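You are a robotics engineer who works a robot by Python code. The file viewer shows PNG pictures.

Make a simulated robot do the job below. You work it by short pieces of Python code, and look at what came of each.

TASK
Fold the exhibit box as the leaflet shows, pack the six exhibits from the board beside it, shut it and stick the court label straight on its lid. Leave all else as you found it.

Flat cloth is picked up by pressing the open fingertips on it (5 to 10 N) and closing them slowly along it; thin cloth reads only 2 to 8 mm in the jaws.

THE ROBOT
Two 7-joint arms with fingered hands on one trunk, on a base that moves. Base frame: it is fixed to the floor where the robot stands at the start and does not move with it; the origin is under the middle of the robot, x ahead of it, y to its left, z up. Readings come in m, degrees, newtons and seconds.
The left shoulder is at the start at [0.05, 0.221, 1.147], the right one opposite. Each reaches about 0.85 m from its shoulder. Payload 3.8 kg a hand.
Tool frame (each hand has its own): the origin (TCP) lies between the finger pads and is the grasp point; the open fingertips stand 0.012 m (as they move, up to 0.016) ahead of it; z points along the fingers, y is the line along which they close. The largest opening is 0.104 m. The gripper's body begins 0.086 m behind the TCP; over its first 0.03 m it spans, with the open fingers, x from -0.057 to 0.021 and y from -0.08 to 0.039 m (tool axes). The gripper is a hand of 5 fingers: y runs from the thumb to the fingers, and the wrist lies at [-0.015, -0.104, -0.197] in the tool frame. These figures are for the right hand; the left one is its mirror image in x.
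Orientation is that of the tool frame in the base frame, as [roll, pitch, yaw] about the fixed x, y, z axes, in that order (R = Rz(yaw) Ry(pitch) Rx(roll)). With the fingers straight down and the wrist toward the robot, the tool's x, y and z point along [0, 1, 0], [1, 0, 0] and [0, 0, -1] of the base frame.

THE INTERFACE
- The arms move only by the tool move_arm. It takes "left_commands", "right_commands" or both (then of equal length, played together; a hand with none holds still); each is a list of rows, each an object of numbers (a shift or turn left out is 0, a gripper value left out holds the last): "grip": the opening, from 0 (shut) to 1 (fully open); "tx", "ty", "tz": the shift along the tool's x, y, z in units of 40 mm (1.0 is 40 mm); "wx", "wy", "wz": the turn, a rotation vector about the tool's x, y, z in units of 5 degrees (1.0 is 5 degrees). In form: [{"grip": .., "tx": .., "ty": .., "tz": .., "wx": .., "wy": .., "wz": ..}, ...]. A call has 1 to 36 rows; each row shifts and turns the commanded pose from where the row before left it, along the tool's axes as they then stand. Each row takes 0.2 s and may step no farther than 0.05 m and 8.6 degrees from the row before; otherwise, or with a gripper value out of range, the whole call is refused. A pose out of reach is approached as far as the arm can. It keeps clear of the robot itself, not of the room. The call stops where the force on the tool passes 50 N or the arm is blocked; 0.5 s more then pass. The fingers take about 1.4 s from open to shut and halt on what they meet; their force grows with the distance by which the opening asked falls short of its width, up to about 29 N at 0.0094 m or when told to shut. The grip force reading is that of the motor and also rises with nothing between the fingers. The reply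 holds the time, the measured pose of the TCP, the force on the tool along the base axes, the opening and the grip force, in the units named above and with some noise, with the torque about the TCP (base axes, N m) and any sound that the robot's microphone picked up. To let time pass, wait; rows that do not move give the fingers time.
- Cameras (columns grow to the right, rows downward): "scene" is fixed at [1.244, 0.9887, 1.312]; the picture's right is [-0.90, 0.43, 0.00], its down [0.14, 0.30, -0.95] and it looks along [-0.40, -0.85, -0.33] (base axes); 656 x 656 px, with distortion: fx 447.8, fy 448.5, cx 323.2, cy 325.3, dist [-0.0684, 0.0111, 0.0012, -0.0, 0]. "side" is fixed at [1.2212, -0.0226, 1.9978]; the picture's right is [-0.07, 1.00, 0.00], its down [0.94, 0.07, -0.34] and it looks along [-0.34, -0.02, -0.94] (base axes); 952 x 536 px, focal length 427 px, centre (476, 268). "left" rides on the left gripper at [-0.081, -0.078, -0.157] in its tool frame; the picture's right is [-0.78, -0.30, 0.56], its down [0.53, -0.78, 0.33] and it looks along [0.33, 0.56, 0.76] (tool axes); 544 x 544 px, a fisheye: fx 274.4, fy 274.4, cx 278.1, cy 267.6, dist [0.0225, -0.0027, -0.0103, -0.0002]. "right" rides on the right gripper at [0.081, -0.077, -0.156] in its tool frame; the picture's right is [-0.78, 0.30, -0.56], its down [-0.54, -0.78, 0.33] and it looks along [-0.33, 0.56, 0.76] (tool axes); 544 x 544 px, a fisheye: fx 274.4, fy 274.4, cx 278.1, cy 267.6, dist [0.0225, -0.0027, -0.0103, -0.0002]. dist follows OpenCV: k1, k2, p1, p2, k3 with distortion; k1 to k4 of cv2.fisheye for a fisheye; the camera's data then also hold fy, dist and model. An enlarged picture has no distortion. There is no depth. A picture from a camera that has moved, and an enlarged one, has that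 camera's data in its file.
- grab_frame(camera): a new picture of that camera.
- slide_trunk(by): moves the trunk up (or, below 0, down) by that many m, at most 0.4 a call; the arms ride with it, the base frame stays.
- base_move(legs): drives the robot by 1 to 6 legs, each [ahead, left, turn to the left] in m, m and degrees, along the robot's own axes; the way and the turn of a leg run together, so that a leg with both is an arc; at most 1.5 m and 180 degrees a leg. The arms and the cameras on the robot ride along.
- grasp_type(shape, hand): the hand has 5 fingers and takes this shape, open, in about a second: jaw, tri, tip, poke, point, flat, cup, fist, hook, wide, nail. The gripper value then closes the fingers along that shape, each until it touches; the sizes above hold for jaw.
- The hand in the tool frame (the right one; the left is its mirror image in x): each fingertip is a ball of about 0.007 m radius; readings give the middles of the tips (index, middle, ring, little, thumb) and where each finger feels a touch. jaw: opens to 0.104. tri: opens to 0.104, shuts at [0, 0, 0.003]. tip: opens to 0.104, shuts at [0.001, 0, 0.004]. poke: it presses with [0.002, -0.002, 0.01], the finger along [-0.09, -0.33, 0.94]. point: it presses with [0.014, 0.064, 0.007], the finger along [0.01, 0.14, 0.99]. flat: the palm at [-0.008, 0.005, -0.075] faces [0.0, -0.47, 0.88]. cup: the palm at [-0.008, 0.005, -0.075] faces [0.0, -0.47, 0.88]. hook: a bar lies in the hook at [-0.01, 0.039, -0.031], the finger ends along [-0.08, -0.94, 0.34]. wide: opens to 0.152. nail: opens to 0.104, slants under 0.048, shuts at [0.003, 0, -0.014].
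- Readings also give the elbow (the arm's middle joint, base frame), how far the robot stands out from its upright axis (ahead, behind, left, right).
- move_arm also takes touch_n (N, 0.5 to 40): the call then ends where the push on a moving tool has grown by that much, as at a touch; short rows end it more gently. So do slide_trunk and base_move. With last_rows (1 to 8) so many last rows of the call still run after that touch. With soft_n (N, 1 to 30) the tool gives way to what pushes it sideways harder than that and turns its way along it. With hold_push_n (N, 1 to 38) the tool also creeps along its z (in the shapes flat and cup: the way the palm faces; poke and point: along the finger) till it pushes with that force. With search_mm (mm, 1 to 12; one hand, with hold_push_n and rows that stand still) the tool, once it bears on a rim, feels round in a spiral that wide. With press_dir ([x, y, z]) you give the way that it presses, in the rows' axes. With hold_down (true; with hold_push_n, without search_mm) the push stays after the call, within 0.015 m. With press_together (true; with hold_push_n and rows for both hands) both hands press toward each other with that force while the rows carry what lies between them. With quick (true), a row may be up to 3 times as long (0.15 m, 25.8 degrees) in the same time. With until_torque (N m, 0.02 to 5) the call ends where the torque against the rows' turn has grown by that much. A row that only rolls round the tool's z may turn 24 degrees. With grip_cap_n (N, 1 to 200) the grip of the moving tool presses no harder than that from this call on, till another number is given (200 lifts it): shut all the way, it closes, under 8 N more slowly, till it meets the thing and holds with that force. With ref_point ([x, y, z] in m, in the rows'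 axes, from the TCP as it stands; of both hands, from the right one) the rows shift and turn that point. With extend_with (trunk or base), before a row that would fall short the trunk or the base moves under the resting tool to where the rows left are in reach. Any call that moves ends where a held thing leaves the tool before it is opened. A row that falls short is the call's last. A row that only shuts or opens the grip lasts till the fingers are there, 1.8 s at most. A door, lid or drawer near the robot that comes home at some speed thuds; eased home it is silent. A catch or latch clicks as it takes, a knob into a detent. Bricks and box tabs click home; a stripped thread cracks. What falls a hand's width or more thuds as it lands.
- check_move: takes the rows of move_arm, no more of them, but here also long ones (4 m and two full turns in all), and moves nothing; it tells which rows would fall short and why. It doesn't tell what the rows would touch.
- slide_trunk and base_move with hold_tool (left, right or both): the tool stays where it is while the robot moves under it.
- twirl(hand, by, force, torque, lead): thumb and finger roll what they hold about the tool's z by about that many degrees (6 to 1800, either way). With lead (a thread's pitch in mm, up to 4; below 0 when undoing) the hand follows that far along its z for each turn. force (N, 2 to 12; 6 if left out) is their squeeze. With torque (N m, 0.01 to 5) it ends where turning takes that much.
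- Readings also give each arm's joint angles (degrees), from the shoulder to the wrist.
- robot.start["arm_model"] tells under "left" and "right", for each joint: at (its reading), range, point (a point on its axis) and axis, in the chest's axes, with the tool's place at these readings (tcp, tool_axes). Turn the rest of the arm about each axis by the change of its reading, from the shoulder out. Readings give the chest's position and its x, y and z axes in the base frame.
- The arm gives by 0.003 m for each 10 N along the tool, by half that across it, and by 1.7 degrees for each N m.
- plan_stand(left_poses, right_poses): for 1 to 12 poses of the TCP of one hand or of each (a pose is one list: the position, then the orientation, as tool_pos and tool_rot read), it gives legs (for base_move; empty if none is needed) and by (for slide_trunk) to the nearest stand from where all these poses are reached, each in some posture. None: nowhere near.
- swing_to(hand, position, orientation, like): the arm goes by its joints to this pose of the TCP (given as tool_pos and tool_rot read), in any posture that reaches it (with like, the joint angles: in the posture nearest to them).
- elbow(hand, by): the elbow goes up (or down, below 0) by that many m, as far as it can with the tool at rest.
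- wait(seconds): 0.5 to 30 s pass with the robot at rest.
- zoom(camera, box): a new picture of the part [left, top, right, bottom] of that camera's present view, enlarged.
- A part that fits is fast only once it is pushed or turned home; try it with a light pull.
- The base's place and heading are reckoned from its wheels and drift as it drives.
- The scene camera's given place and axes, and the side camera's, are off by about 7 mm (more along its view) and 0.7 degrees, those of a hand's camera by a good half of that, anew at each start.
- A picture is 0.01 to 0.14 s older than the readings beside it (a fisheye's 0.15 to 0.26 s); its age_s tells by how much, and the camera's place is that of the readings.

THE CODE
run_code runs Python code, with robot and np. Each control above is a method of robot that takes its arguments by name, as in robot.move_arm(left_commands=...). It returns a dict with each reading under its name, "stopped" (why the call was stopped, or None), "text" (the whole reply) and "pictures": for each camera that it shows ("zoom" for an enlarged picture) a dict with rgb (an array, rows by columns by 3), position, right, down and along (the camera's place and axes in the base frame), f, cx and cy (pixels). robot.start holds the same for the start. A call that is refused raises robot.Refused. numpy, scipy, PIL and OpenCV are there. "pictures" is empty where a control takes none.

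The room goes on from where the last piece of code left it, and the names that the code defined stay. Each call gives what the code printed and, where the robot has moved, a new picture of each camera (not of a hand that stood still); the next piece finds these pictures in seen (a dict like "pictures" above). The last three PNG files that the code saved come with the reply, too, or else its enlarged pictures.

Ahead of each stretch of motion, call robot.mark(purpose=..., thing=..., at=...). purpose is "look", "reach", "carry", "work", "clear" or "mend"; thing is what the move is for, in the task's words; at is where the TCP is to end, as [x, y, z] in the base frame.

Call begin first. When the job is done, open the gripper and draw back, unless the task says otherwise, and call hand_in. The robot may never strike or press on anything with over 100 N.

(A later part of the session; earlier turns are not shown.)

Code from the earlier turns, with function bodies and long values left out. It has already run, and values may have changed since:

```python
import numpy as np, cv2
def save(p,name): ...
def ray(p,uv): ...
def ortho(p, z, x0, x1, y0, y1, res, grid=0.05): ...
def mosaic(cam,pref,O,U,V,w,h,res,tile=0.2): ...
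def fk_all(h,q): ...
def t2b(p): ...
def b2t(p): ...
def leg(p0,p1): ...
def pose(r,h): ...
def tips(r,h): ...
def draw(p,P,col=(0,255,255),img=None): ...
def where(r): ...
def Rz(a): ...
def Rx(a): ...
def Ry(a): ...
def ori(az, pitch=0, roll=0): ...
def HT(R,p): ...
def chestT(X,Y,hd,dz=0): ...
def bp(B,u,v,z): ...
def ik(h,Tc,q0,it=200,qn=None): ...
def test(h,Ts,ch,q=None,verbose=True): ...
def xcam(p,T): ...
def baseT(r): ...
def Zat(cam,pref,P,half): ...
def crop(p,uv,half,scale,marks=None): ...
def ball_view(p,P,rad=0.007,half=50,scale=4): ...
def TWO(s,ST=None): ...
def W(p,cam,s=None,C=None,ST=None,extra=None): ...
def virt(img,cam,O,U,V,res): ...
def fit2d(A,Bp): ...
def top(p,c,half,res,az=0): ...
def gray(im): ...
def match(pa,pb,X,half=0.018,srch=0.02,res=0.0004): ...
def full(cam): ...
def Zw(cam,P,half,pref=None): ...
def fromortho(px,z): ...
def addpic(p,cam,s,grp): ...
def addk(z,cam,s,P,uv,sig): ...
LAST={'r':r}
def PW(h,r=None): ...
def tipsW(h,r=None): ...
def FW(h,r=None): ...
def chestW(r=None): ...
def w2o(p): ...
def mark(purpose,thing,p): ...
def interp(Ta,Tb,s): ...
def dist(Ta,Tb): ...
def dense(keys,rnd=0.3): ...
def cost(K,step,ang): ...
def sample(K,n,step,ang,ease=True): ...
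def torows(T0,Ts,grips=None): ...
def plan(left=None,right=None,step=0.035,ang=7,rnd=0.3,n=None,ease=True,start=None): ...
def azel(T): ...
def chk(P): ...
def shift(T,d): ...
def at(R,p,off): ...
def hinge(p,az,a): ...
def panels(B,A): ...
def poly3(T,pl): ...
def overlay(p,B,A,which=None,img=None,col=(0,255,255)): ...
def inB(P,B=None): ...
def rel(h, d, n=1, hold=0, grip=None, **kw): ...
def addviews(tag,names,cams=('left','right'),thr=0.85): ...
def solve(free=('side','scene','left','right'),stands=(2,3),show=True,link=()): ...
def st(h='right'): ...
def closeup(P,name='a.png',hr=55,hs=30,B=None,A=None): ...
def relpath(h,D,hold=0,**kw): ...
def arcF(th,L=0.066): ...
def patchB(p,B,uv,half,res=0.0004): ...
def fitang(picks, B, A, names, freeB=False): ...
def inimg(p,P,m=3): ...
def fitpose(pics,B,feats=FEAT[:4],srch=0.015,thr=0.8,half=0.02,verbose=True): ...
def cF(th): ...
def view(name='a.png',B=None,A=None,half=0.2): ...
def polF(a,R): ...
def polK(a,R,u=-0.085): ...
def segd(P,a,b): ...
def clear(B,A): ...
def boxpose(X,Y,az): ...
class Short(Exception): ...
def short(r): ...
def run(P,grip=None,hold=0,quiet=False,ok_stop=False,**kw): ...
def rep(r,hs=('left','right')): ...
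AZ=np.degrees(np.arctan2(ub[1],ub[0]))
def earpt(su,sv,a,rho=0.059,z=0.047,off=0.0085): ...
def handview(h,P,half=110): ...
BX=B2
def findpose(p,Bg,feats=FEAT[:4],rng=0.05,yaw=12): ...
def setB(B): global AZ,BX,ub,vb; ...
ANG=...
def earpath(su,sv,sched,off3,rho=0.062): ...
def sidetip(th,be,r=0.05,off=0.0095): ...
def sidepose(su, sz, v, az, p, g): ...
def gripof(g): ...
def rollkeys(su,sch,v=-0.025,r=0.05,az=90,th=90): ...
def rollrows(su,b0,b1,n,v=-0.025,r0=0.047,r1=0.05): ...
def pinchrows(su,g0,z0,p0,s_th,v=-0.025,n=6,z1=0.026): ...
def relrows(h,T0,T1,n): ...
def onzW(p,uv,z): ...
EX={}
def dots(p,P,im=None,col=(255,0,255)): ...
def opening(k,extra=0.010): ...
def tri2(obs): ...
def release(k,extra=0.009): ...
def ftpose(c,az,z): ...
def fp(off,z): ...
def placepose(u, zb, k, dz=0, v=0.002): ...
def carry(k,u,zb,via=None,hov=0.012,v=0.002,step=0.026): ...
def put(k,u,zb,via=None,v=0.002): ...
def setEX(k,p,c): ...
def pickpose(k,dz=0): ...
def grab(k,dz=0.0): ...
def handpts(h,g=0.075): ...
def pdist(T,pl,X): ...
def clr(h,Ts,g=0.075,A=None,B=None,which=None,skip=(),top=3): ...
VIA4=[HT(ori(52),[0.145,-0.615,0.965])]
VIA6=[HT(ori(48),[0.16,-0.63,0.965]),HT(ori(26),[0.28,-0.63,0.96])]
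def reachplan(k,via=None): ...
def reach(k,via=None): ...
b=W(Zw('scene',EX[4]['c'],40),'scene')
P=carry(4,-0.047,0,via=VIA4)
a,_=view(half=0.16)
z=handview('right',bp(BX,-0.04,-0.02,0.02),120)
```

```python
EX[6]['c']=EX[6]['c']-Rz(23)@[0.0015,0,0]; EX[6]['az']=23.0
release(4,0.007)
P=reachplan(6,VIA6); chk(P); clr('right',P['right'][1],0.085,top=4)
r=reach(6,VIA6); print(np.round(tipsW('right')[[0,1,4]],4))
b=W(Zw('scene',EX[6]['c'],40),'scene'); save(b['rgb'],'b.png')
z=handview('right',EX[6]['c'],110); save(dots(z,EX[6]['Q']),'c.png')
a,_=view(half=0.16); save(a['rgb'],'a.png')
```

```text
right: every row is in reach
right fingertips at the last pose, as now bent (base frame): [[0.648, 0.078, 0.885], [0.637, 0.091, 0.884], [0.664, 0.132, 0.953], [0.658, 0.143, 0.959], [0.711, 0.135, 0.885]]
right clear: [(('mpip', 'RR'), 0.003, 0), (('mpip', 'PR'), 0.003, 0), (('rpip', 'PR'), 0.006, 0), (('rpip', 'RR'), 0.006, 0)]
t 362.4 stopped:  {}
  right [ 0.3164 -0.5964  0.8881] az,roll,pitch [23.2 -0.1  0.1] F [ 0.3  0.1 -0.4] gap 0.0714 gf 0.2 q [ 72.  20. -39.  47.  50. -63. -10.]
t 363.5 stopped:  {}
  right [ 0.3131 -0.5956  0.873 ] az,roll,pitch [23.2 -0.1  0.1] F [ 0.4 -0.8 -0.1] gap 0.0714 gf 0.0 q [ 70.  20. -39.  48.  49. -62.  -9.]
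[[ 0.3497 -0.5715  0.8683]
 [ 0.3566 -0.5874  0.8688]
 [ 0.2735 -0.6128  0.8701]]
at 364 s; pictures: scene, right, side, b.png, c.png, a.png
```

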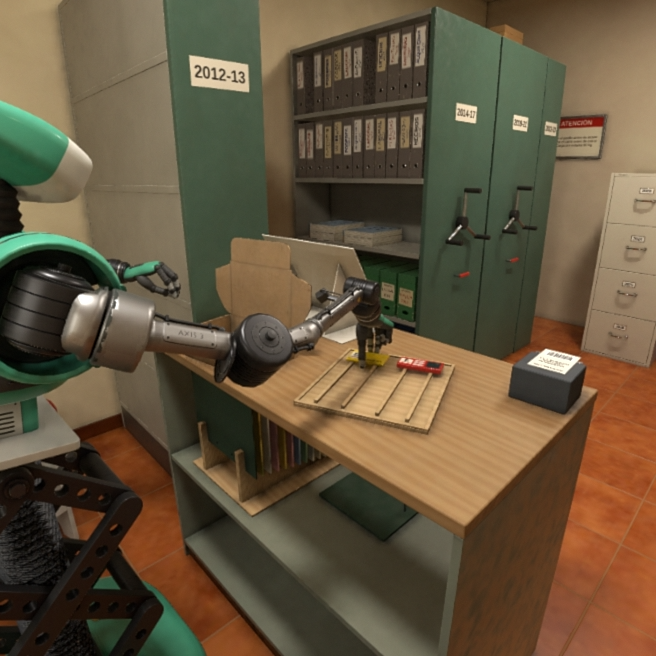

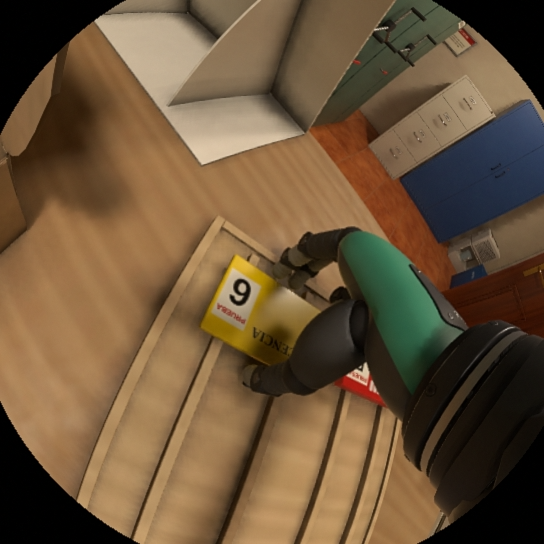

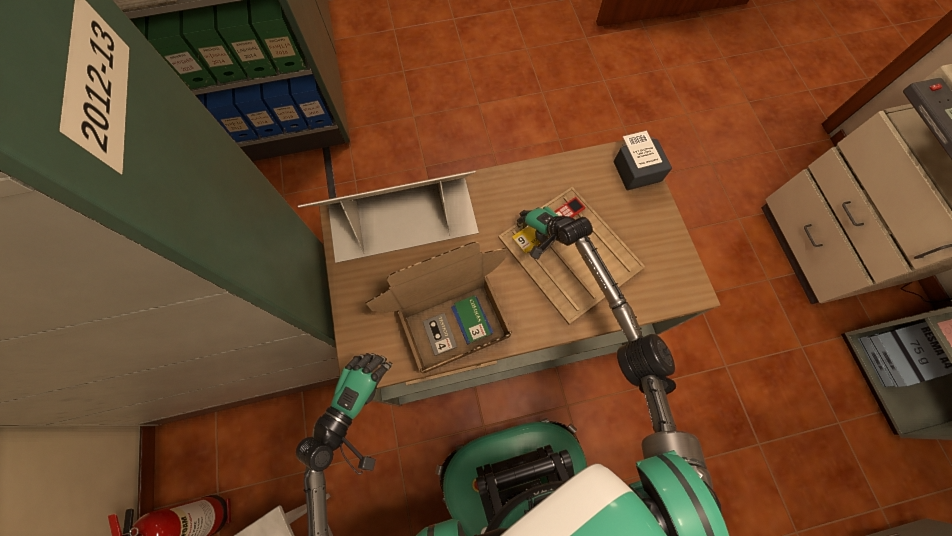

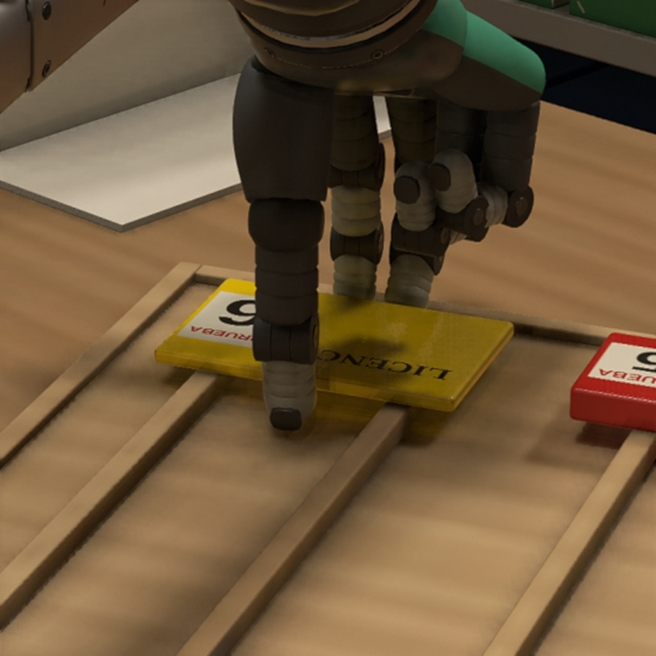

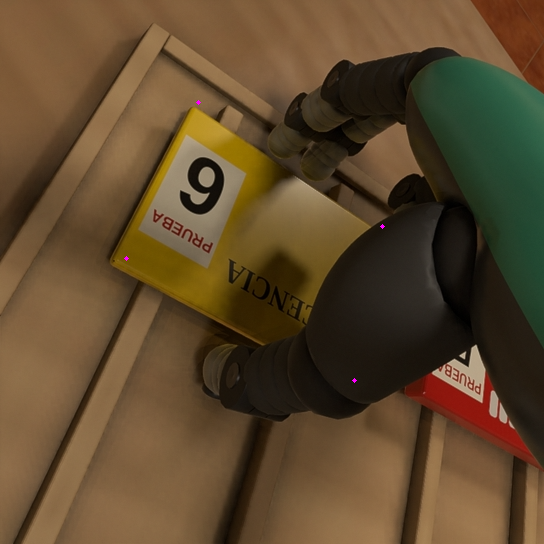

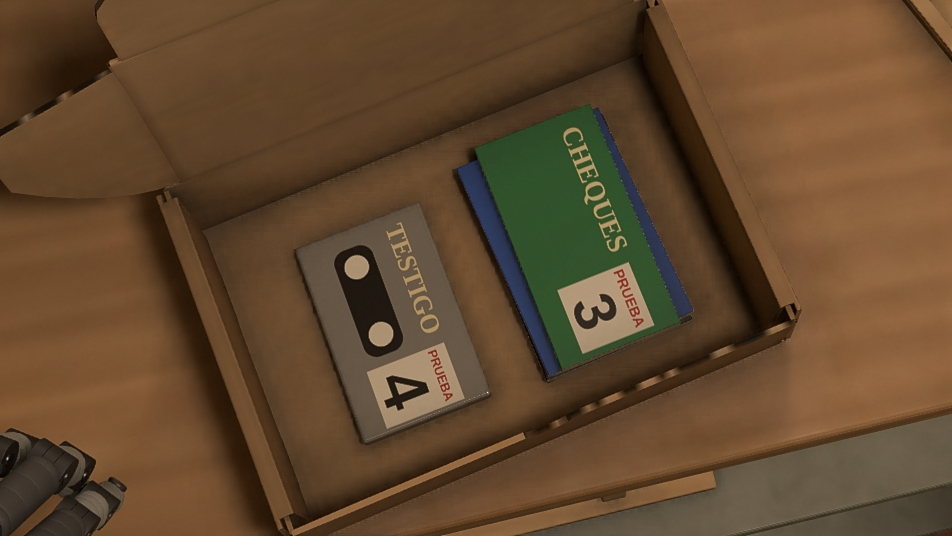

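```python
r=rel('right',[0,0,-0.007],n=2,touch_n=1.5); print(np.round(tipsW('right')[[0,1,4]],4))
grab(6,-0.0006)
r=put(6,-0.047,0.010,via=VIA6[::-1])
a,_=view(half=0.16); save(a['rgb'],'a.png')
z=handview('right',bp(BX,-0.04,-0.02,0.02),120); save(z['rgb'],'b.png')
```

```text
t 364.6 stopped: stopped in row 2 (right hand): the force on the tool changed by as much as was asked; the  {'right_touch': [None, [-0.0127, 0.0424, 0.0121], None, None, None]}
  right [ 0.3141 -0.5956  0.8705] az,roll,pitch [23.2 -0.1  0.2] F [-0.6  0.1  0.6] gap 0.0715 gf 0.0 q [ 70.  20. -39.  48.  49. -62. -10.]
[[ 0.3506 -0.5714  0.8658]
 [ 0.3576 -0.5873  0.8664]
 [ 0.2745 -0.6128  0.8675]]
t 366.1 stopped:  {'right_touch': [[0.0077, 0.031, 0.0031], [-0.0094, 0.0311, 0.0044], None, None, [0.0, -0.0329, 0.0032]]}
  right [ 0.3136 -0.5944  0.8707] az,roll,pitch [23.2 -0.1  0.2] F [ 0.1 -0.2 -0.3] gap 0.0594 gf 8.5 q [ 70.  20. -39.  48.  49. -62.  -9.]
t 368.8 stopped: stopped in row 11 (right hand): the held thing left the tool; the commanded pose is now th {}
  right [ 0.1765 -0.6212  0.9651] az,roll,pitch [48.5 -0.3  0.2] F [ 0.4  0.1 -0.1] gap 0.0395 gf 8.0 q [ 58.  42. -29.  89.  70. -82. -20.]
Traceback (most recent call last):
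  File "code138", line 3, in <module>
    r=put(6,-0.047,0.010,via=VIA6[::-1])
  File "code130", line 10, in put
    run(carry(k,u,zb,via,v=v))
    ~~~^^^^^^^^^^^^^^^^^^^^^^^
  File "code58", line 15, in run
    if short(r) or (r['stopped'] and not ok_stop): raise Short(str(short(r))+str(r['stopped']))
                                                   ^^^^^^^^^^^^^^^^^^^^^^^^^^^^^^^^^^^^^^^^^^^^
Short: []stopped in row 11 (right hand): the held thing left the tool; the commanded pose is now the measured one
at 369 s; pictures: scene, right, side
```

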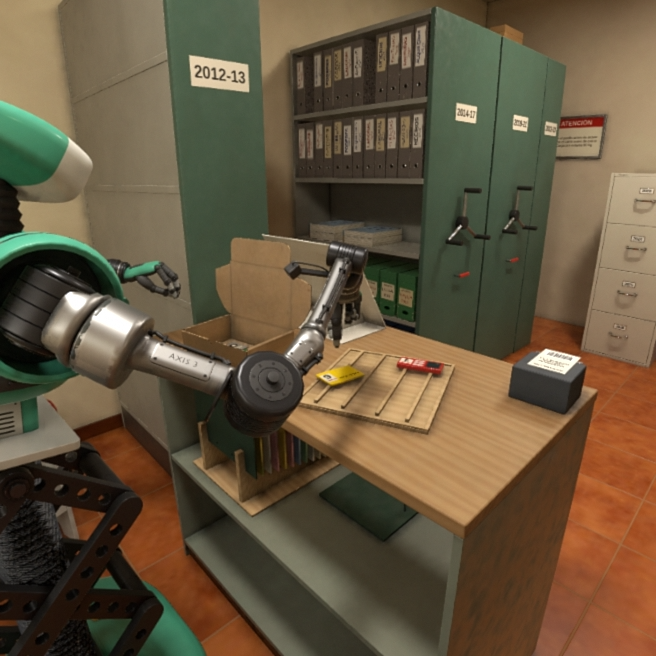

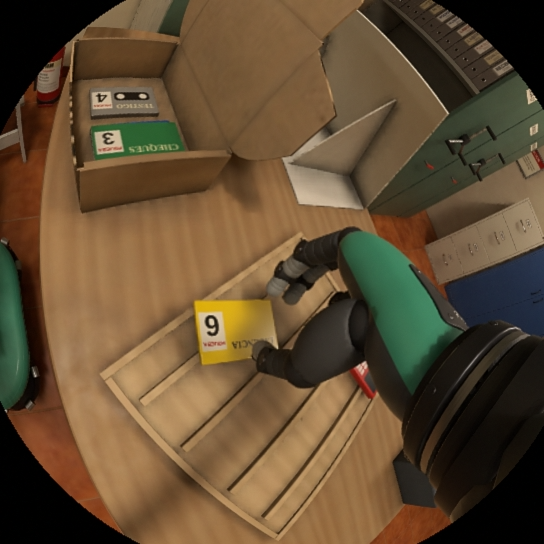

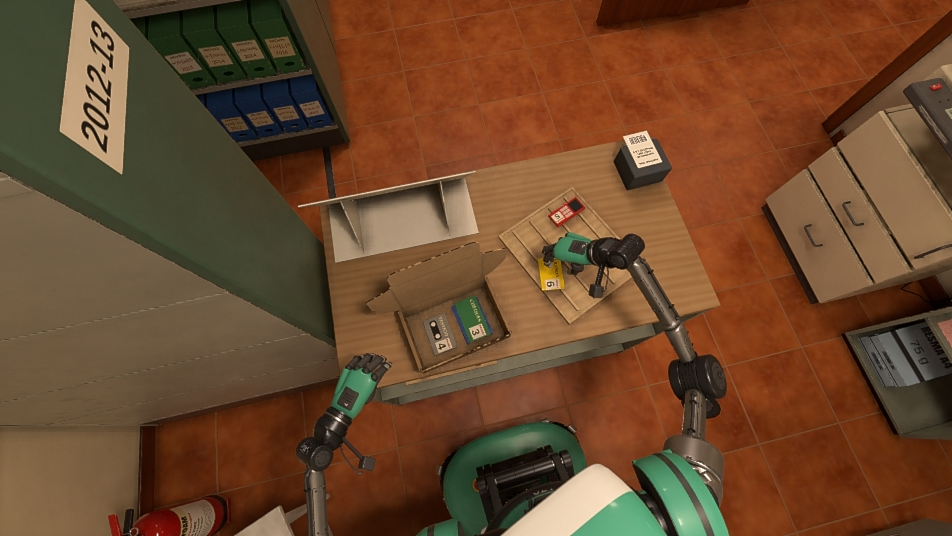

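```python
cg=np.array([0.185,-0.615,0.868])
z=handview('right',cg,75); save(z['rgb'],'a.png'); PZ=z
s_=W(Zw('side',cg,30),'side'); save(s_['rgb'],'b.png'); PZ2=s_
b=W(Zw('scene',cg,34),'scene'); save(b['rgb'],'c.png'); PZ3=b
print(LAST['r']['text'])
```

```text
time_s: 368.8
left_tool_pos: [1.0614, -0.2554, 1.0015]
left_tool_rot: [138.3, -0.2, -117.0]
left_force: [0.6, 0.1, 0.7]
left_ft_torque: [-0.04, 0.0, 0.01]
left_finger_gap: 0.0
left_gripper_force: 29.2
left_shape: jaw
left_fingertips: [[-0.0068, 0.0041, 0.0045], [0.009, 0.0028, 0.0034], [0.0273, 0.004, -0.0003], [0.0427, 0.0055, -0.0124], [0.0002, 0.001, -0.0002]]
left_joint angles: [-14.0, 50.6, 28.0, 125.7, 106.0, -43.8, -44.0]
left_elbow: [1.5531, -0.3212, 0.9813]
right_tool_pos: [0.8045, 0.1668, 0.9651]
right_tool_rot: [179.8, 0.3, -27.9]
right_force: [-0.4, -0.2, -0.1]
right_ft_torque: [0.0, 0.0, 0.0]
right_finger_gap: 0.0395
right_gripper_force: 8.0
right_shape: tri
right_fingertips: [[0.0081, 0.0252, 0.004], [-0.0082, 0.0273, 0.0027], [-0.0255, -0.0072, -0.0569], [-0.0361, -0.0077, -0.0623], [0.0007, -0.0241, 0.0019]]
right_joint angles: [58.4, 41.6, -29.3, 89.3, 70.2, -82.5, -19.7]
right_elbow: [1.0862, 0.4379, 1.0228]
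right joints allow a turn about the tool's z of: [180.0, -80.0]
trunk travel left (down, up): [-0.228, 0.228]
robot x, y, heading: [1.433, 0.1212, -163.6]
stands out: [0.649, 0.37, 0.528, 0.482]
chest position: [1.4219, 0.1169, 1.1554]
chest axes: [[-0.9501, -0.2801, -0.1376], [0.2827, -0.9592, 0.0003], [-0.132, -0.0386, 0.9905]]
stopped in row 11 (right hand): the held thing left the tool; the commanded pose is now the measured one
at 369 s; pictures: a.png, b.png, c.png
```

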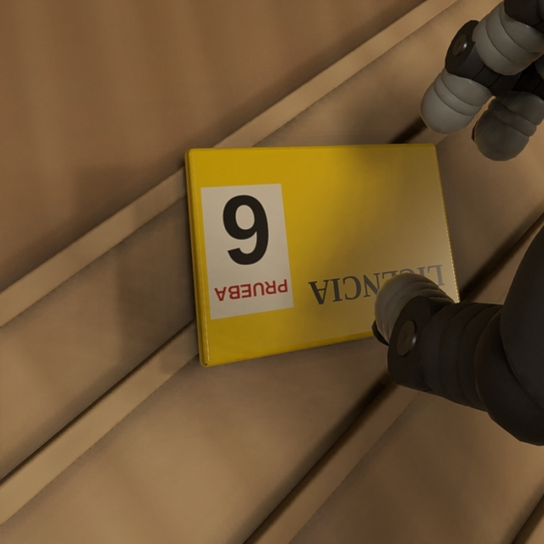

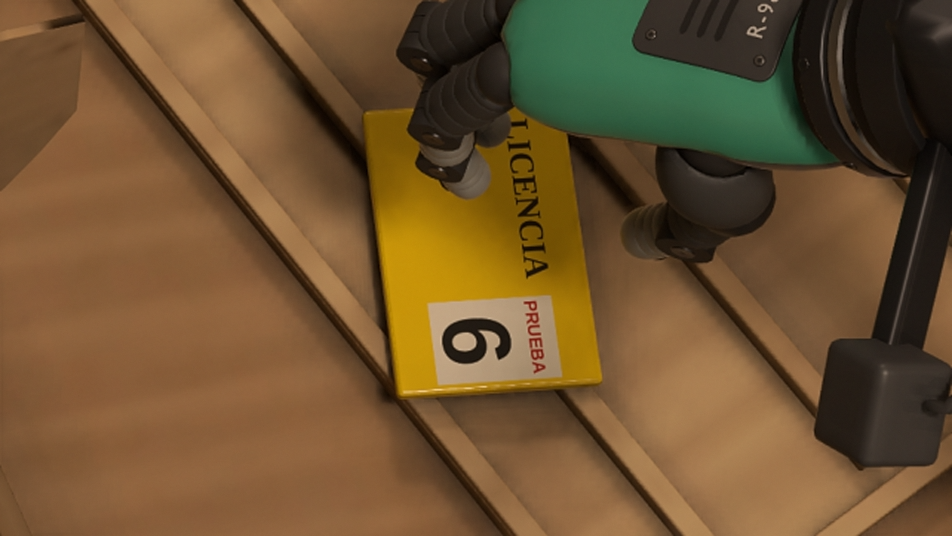

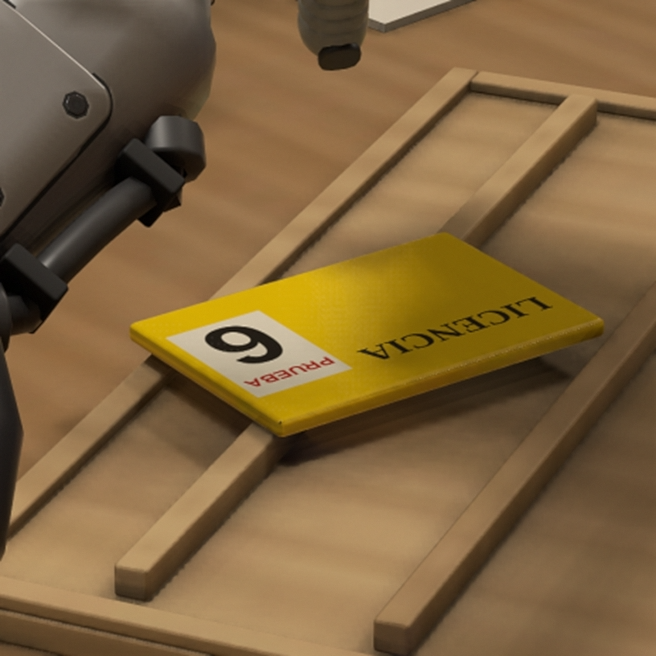

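```python
for obs in [[(PZ,(187,150)),(PZ2,(398,395)),(PZ3,(131,325))],[(PZ,(203,364)),(PZ2,(601,381)),(PZ3,(281,422))],[(PZ,(459,302)),(PZ3,(604,322))],[(PZ,(435,144)),(PZ2,(365,112)),(PZ3,(443,233))]]:
    X,e=tri2(obs); print(np.round(X,4),e)
Q=np.array([onzW(PZ,uv,0.871) for uv in [(187,150),(203,364),(459,302),(435,144)]]); print(np.round(Q,4))
Lv=((Q[3]-Q[0])+(Q[2]-Q[1]))/2; az6=np.degrees(np.arctan2(Lv[1],Lv[0])); c6=Q.mean(0); print(c6,az6,np.linalg.norm(Lv),np.linalg.norm(Q[0]-Q[1]))
G6=HT(ori(az6,0.7,0),[c6[0],c6[1],0.871])
tp=np.array([[0.008,0.059,0.004],[-0.009,0.059,0.004],[0,-0.06,0.003]])@G6[:3,:3].T+G6[:3,3]; tp[:,2]=0.864
save(dots(PZ,tp),'a.png'); save(dots(PZ3,tp-[0,0,0.003]),'c.png')
def place6(dz,v=0.001): return HT(ori(AZ,0.7,0),bp(BX,-0.047,v,0.002+0.010+0.002+0.0035+dz))
K6=[shift(G6,[-0.005,0.005,0.045]),HT(ori(AZ-8,0.7,0),bp(BX,0.2,-0.015,0.108)),HT(ori(AZ,0.7,0),bp(BX,-0.04,-0.006,0.105)),place6(0.01)]
P=plan(right=K6,step=0.042,ang=8,rnd=0.3,start={'right':G6}); print(len(P['right'][1])); clr('right',P['right'][1],0.107,top=5)
print([np.round(inB(np.array([T[:3,3]]))[0],3).tolist() for T in P['right'][1]])
chk(plan(right=[shift(G6,[0,0,0.05]),G6]+K6))
```

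```text
[ 0.1544 -0.5787  0.8683] [1.8, 1.7, 0.4]
[ 0.1441 -0.6411  0.8684] [1.6, 1.4, 0.3]
[ 0.241  -0.6521  0.8648] [0.6, 0.6]
[ 0.2459 -0.5949  0.8694] [1.3, 0.6, 0.7]
[[ 0.1553 -0.5786  0.871 ]
 [ 0.1448 -0.6404  0.871 ]
 [ 0.2361 -0.6511  0.871 ]
 [ 0.2463 -0.5952  0.871 ]]
[ 0.19564803 -0.61631756  0.871     ] -8.498210889320992 0.09214369285324034 0.06276563298576439
13
right clear: [(('mpip', 'K'), 0.009, 12), (('mpip', 'L'), 0.011, 12), (('tmid', 'F'), 0.012, 12), (('rpip', 'K'), 0.012, 12), (('rpip', 'L'), 0.014, 12)]
[[0.297, 0.035, 0.042], [0.275, 0.024, 0.069], [0.246, 0.009, 0.087], [0.211, -0.002, 0.096], [0.175, -0.007, 0.102], [0.137, -0.01, 0.105], [0.1, -0.011, 0.106], [0.062, -0.01, 0.106], [0.025, -0.008, 0.102], [-0.011, -0.006, 0.092], [-0.04, -0.003, 0.07], [-0.046, -0.0, 0.042], [-0.047, 0.001, 0.027]]
right: every row is in reach
right fingertips at the last pose, as now bent (base frame): [[0.937, -0.165, 0.875], [0.93, -0.15, 0.876], [0.955, -0.122, 0.935], [0.952, -0.111, 0.941], [0.98, -0.138, 0.876]]
at 369 s; pictures: scene, side, a.png, c.png
```

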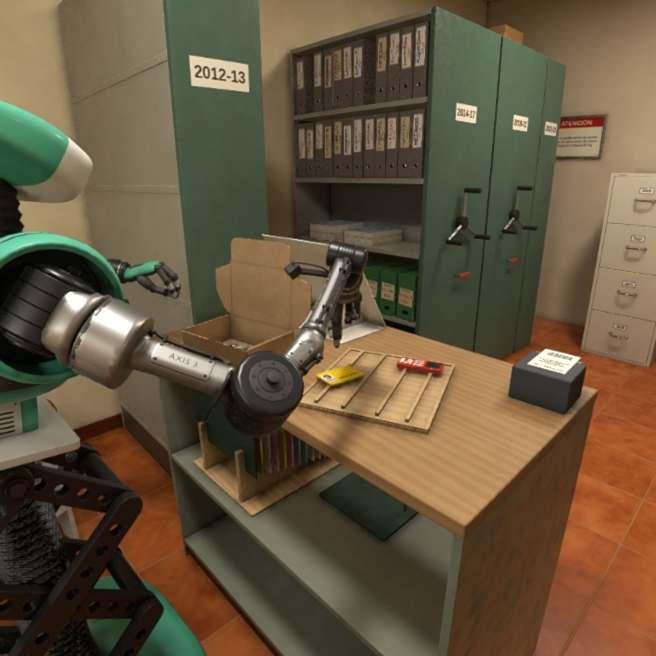

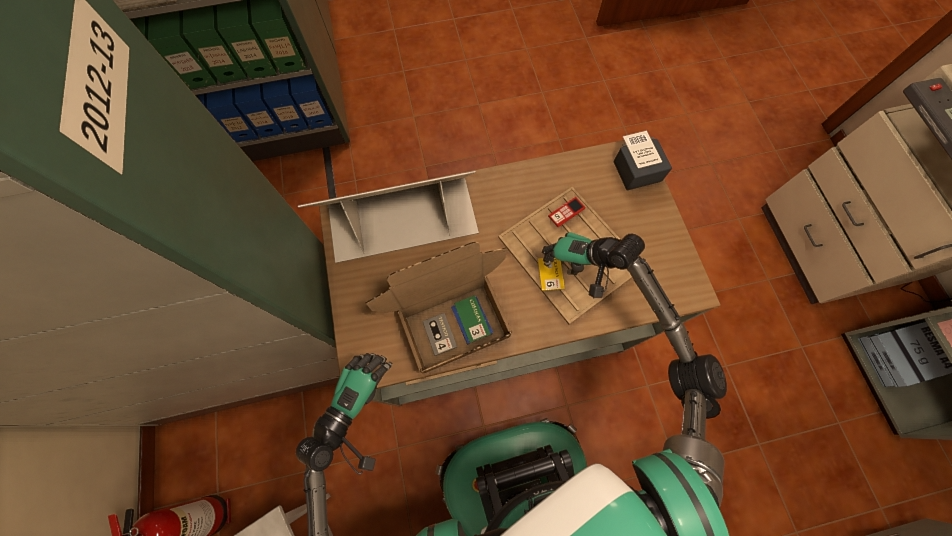

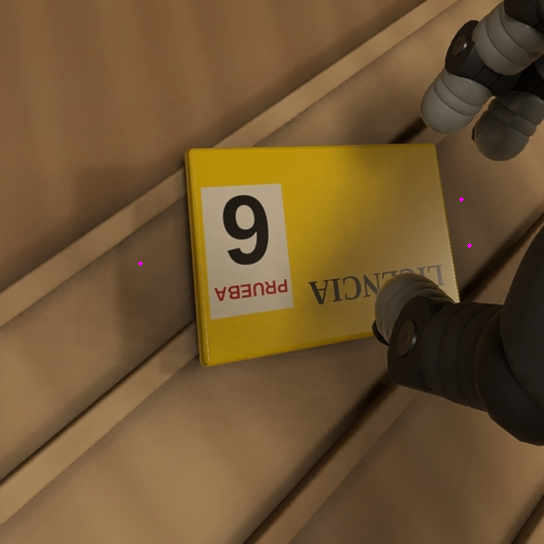

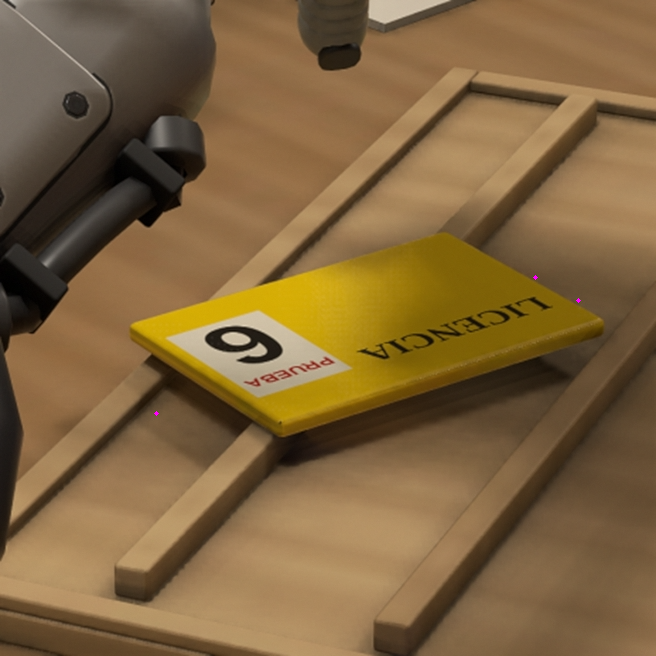

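```python
c6=np.array([0.1954,-0.6178,0.871]); az6=-10.0
X4=np.array([0.2356,-0.6573,0]); d=ray(PZ3,(604,322)); t=((X4-PZ3['position'])[:2]@d[:2])/(d[:2]@d[:2]); print('4th corner',PZ3['position']+t*d)
G6=HT(ori(az6,0.7,0),[c6[0],c6[1],0.871]); G6=shift(G6,Rz(az6)@[0,0.0005,0])
mark('mend','exhibit 6',G6)
run(plan(right=[shift(G6,[0,0,0.05]),shift(G6,[0,0,0.016])],step=0.025,ang=8),grip={'right':1.0})
z=handview('right',c6,100); print(LAST['r']['right_fingertips'])
tp=tipsW('right')[[0,1,4]].copy(); tp[:,2]=0.871; save(dots(z,tp),'a.png'); PZ=z
```

```text
4th corner [ 0.23569855 -0.65741221  0.86872268]
t 371.4 stopped:  {}
  right [ 0.1948 -0.6172  0.8862] az,roll,pitch [-10.    0.1   0.5] F [ 0.1  0.4 -0.4] gap 0.0989 gf 0.1 q [ 50.  36. -37.  97.  26. -85.  45.]
[[0.0093, 0.0583, 0.0032], [-0.008, 0.0588, 0.0035], [-0.0243, -0.0066, -0.0559], [-0.0358, -0.008, -0.0618], [-0.0002, -0.0584, 0.0027]]
at 371 s; pictures: scene, right, side, a.png
```

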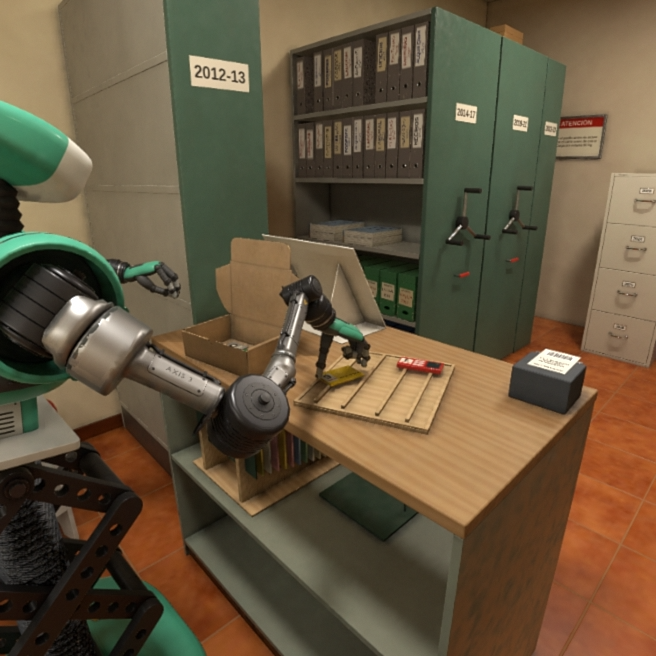

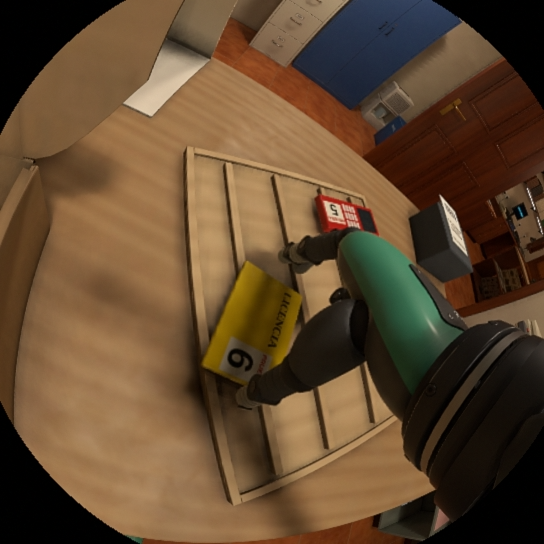

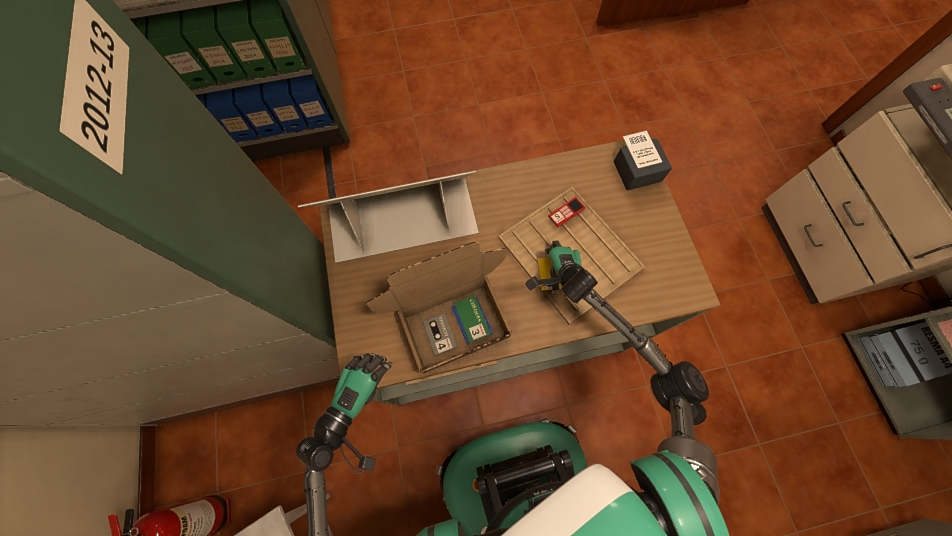

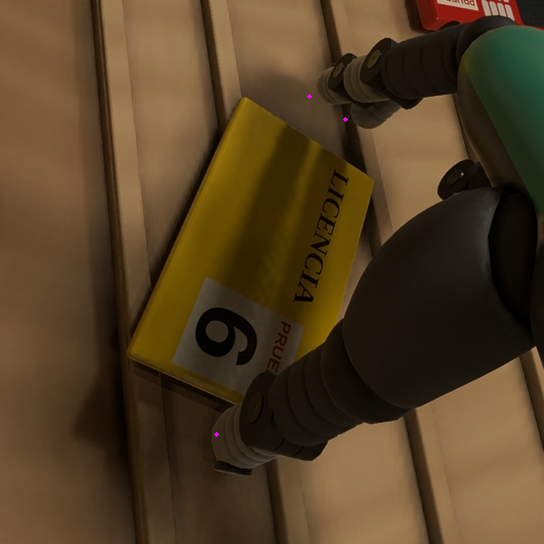

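```python
d=Rz(az6)@[-0.001,0.003,0]
rel('right',d+[0,0,-0.005],n=1)
r=rel('right',[0,0,-0.014],n=4,touch_n=1.5); print(np.round(tipsW('right')[[0,1,4]],4),r['right_fingertips'])
b=W(Zw('scene',c6,34),'scene'); save(b['rgb'],'c.png')
z=handview('right',c6,100); save(z['rgb'],'a.png')
```

```text
t 371.8 stopped:  {}
  right [ 0.1944 -0.6136  0.8807] az,roll,pitch [-9.9  0.1  0.5] F [ 0.  -0.7  0.5] gap 0.0989 gf 0.0 q [ 50.  35. -37.  97.  25. -84.  46.]
t 373.4 stopped: stopped in row 4 (right hand): the force on the tool changed by as much as was asked; the  {'right_touch': [None, None, None, None, [0.0032, -0.0671, 0.0074]]}
  right [ 0.1932 -0.6129  0.869 ] az,roll,pitch [-9.9  0.1  0.4] F [-1.  -0.5  1.3] gap 0.0989 gf 0.0 q [ 49.  35. -38.  96.  24. -83.  46.]
[[ 0.2523 -0.6138  0.8662]
 [ 0.2498 -0.6309  0.8659]
 [ 0.1342 -0.6029  0.8674]] [[0.0093, 0.0583, 0.0032], [-0.008, 0.0588, 0.0035], [-0.0243, -0.0066, -0.0559], [-0.0358, -0.008, -0.0618], [-0.0003, -0.0599, 0.0012]]
at 373 s; pictures: scene, right, side, c.png, a.png
```

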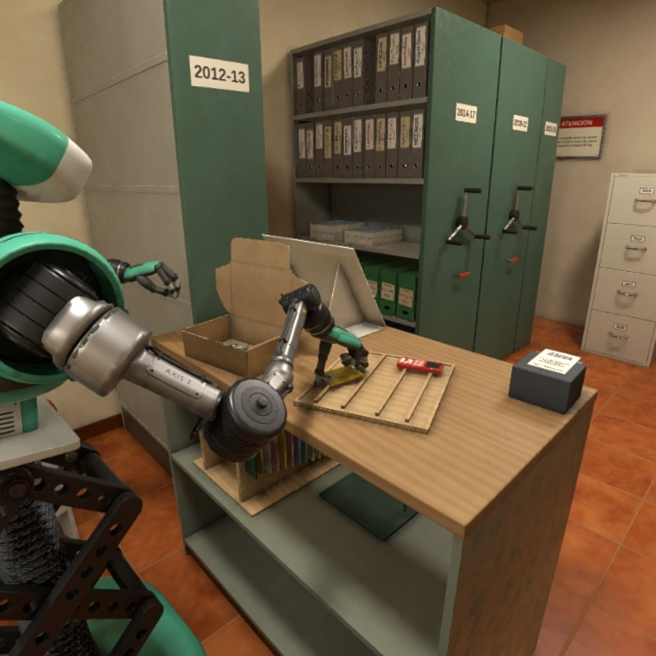

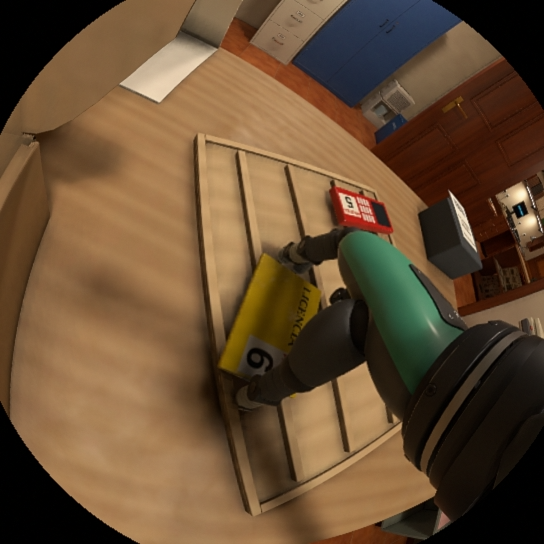

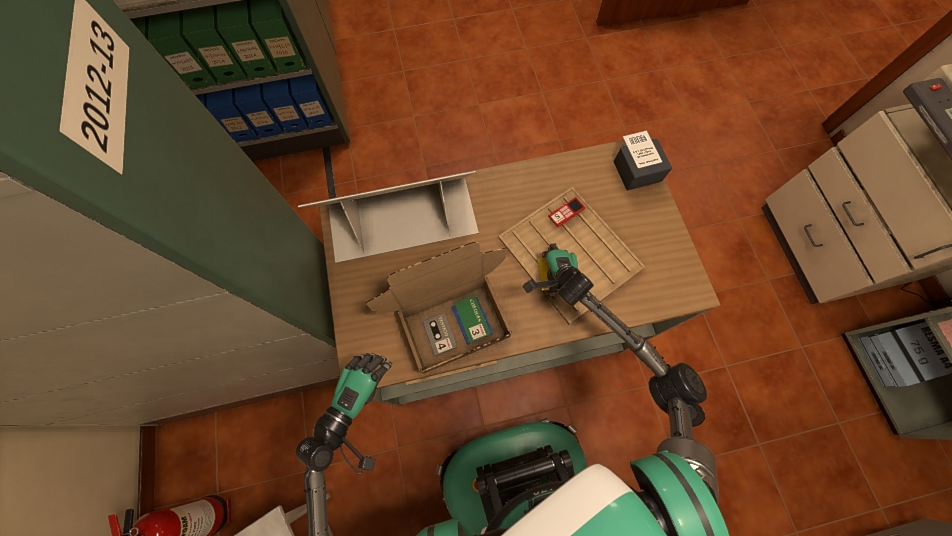

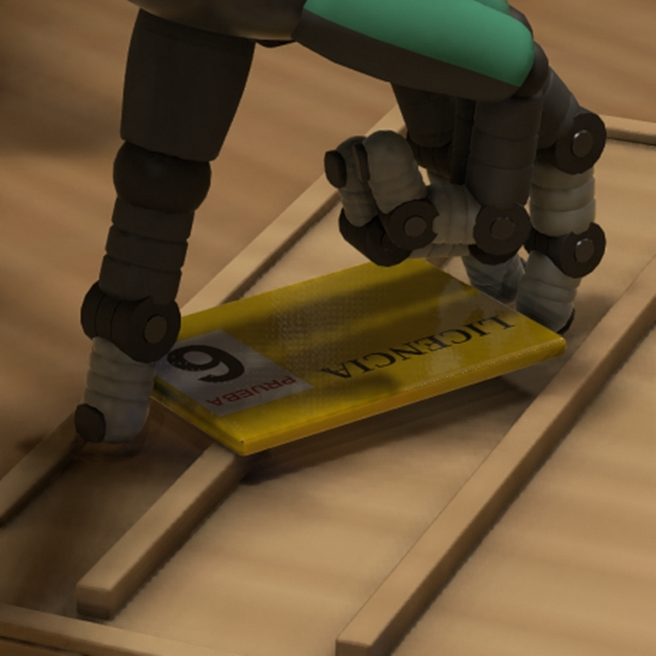

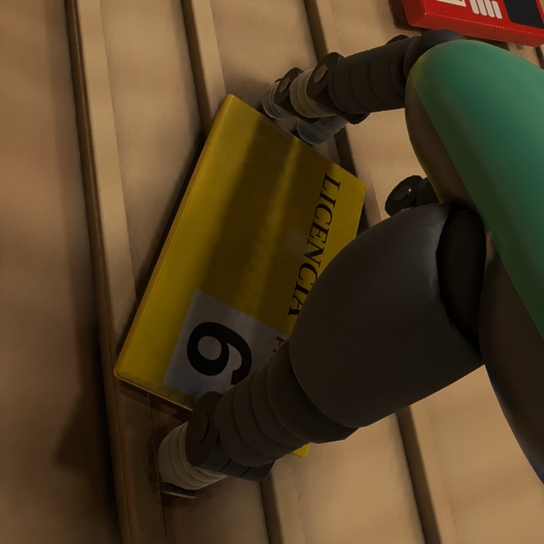

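```python
T0=PW('right'); T1=HT(ori(az6,0.4+1.8,0),T0[:3,3]+Rz(az6)@[0.002,0,0.0012])
rows=relrows('right',T0,T1,1)+[dict(grip=0.7),dict(tx=0.0)]
r=robot.move_arm(right_commands=rows,grip_cap_n=2); LAST['r']=r; rep(r,['right']); print(np.round(tipsW('right')[[0,1,4]],4),r['right_fingertips'])
def look6(n):
    tp=tipsW('right')
    b1=W(Zw('scene',tp[4]+[0.008,0,0.003],14),'scene'); b2=W(Zw('scene',tp[1]+[-0.006,0,0.003],14),'scene')
    save(np.clip(np.hstack([dots(b1,tp),dots(b2,tp)])*1.5,0,255).astype(np.uint8),n)
look6('a.png')
```

```text
t 374.5 stopped:  {'left_mean force': [0.34, -0.18, -0.08], 'right_mean force': [0.27, 0.26, 1.11], 'right_touch': [[0.0098, 0.0479, 0.0023], [-0.0077, 0.0483, 0.0035], None, None, [0.0006, -0.0469, -0.0013]]}
  right [ 0.1956 -0.6137  0.8708] az,roll,pitch [-10.    0.    2.2] F [0.6 0.5 1.1] gap 0.0923 gf 1.6 q [ 48.  36. -38.  97.  23. -82.  47.]
[[ 0.2509 -0.6139  0.8685]
 [ 0.2476 -0.6307  0.8684]
 [ 0.1423 -0.6044  0.8658]] [[0.0094, 0.0544, 0.0044], [-0.0077, 0.054, 0.0045], [-0.0254, -0.0059, -0.0565], [-0.0364, -0.0087, -0.0643], [-0.0001, -0.0543, 0.0029]]
at 375 s; pictures: scene, right, side, a.png
```

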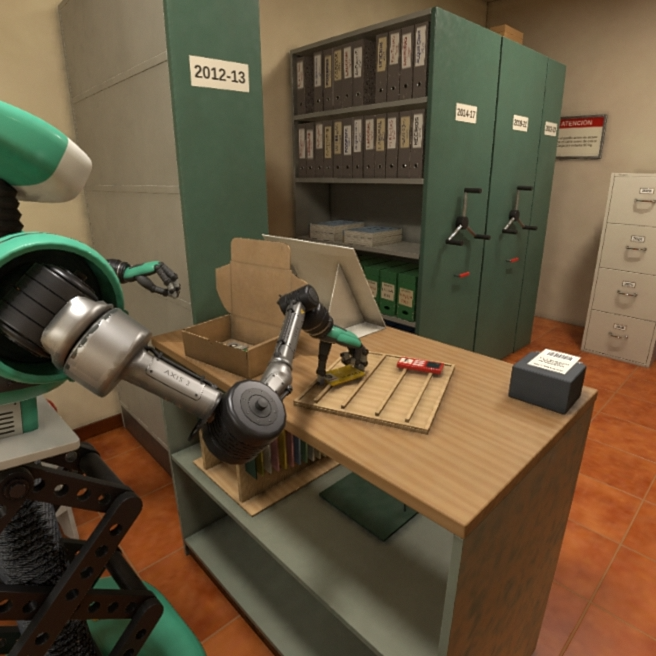

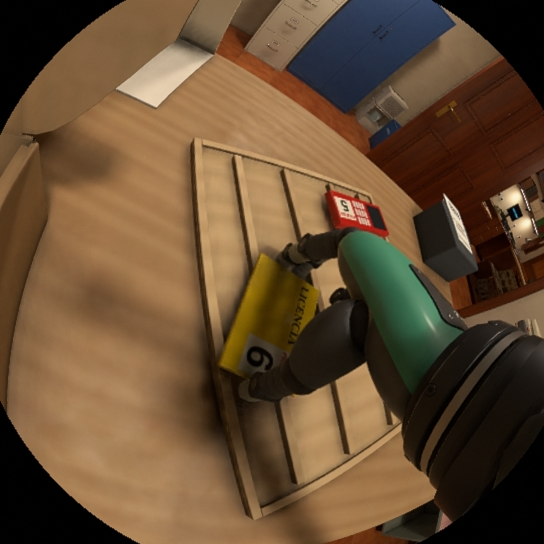

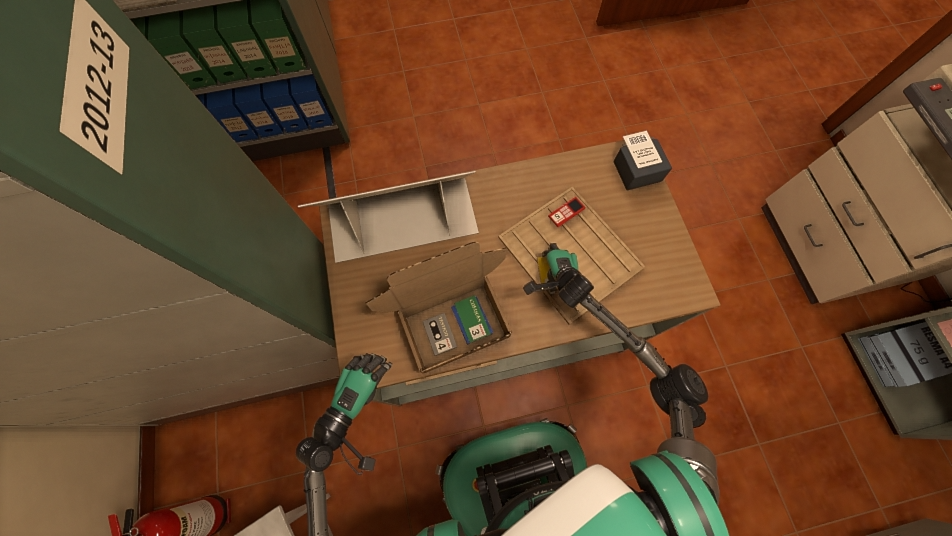

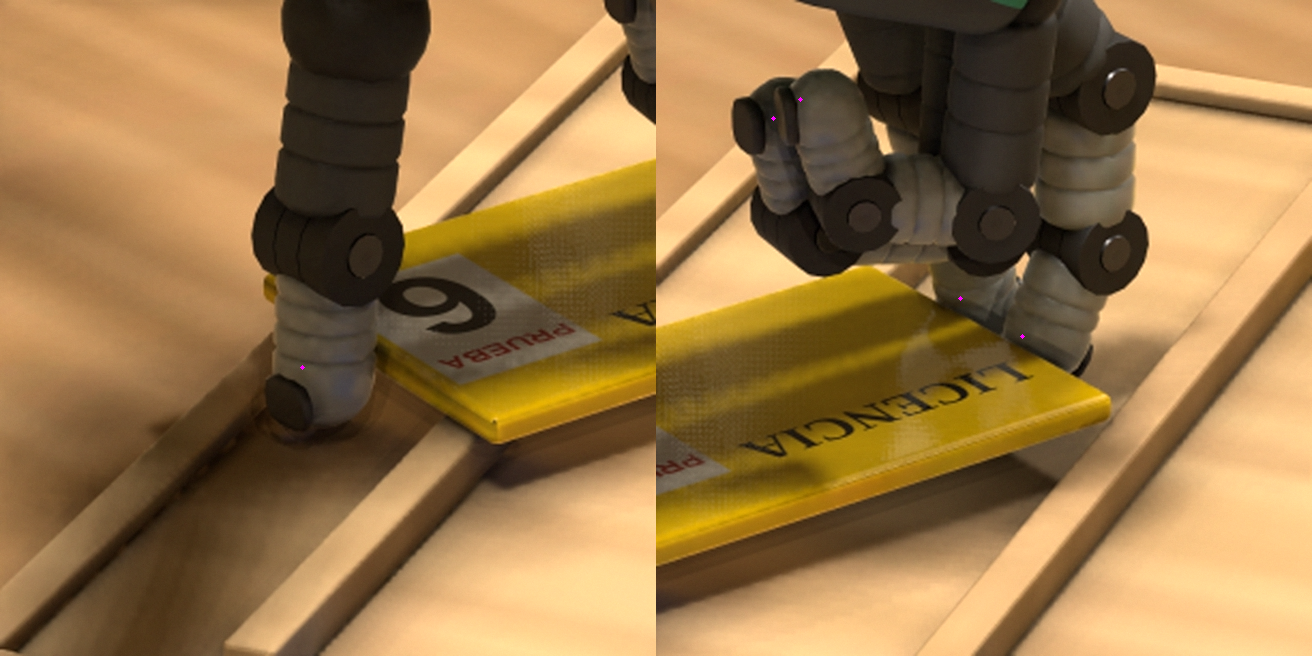

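```python
T0=PW('right')
def place6(dz,v=0.001): return HT(ori(AZ,2.0,0),bp(BX,-0.049,v,0.002+0.010+0.002+0.0035+dz))
K6=[shift(T0,[-0.003,0.003,0.045]),HT(ori(AZ-8,2,0),bp(BX,0.2,-0.015,0.108)),HT(ori(AZ,2,0),bp(BX,-0.042,-0.006,0.105)),place6(0.008)]
P=plan(right=K6,step=0.04,ang=8,rnd=0.3)
mark('carry','exhibit 6',place6(0))
r=run(P)
r=rel('right',[0,0,-0.014],n=3,touch_n=1.0); st('right')
a,_=view(half=0.16); save(a['rgb'],'a.png')
z=handview('right',bp(BX,-0.04,-0.0,0.02),120); save(z['rgb'],'b.png')
```

```text
t 377.8 stopped:  {'right_touch': [[0.0092, 0.0478, 0.0027], [-0.0082, 0.0477, 0.0042], None, None, [0.0002, -0.0467, -0.0002]]}
  right [ 0.1017 -0.2759  0.8753] az,roll,pitch [ 9.3 -0.2  2.4] F [ 0.2 -0.3  0.6] gap 0.0922 gf 2.2 q [ 64.   2. -67.  86.  18. -87.  61.]
t 378.7 stopped: stopped in row 2 (right hand): the force on the tool changed by as much as was asked; the  {'right_touch': [[0.0095, 0.0483, 0.0029], [-0.007, 0.048, 0.0036], None, None, [0.0001, -0.048, 0.002]]}
  right [ 0.1024 -0.2772  0.8743] az,roll,pitch [ 9.3 -0.2  2.3] F [0.5 0.5 0.5] gap 0.0932 gf 1.5 q [ 64.   1. -67.  85.  18. -87.  61.]
   tips [[-0.0586, 0.0563, 0.0208], [-0.0495, -0.0524, 0.018]] [0.0094, 0.0544, 0.0044] Fbox [-0.4  0.6  0.5] touch [[0.0095, 0.0483, 0.0029], [-0.007, 0.048, 0.0036], None, None, [0.0001, -0.048, 0.002]]
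at 379 s; pictures: scene, right, side, a.png, b.png
```

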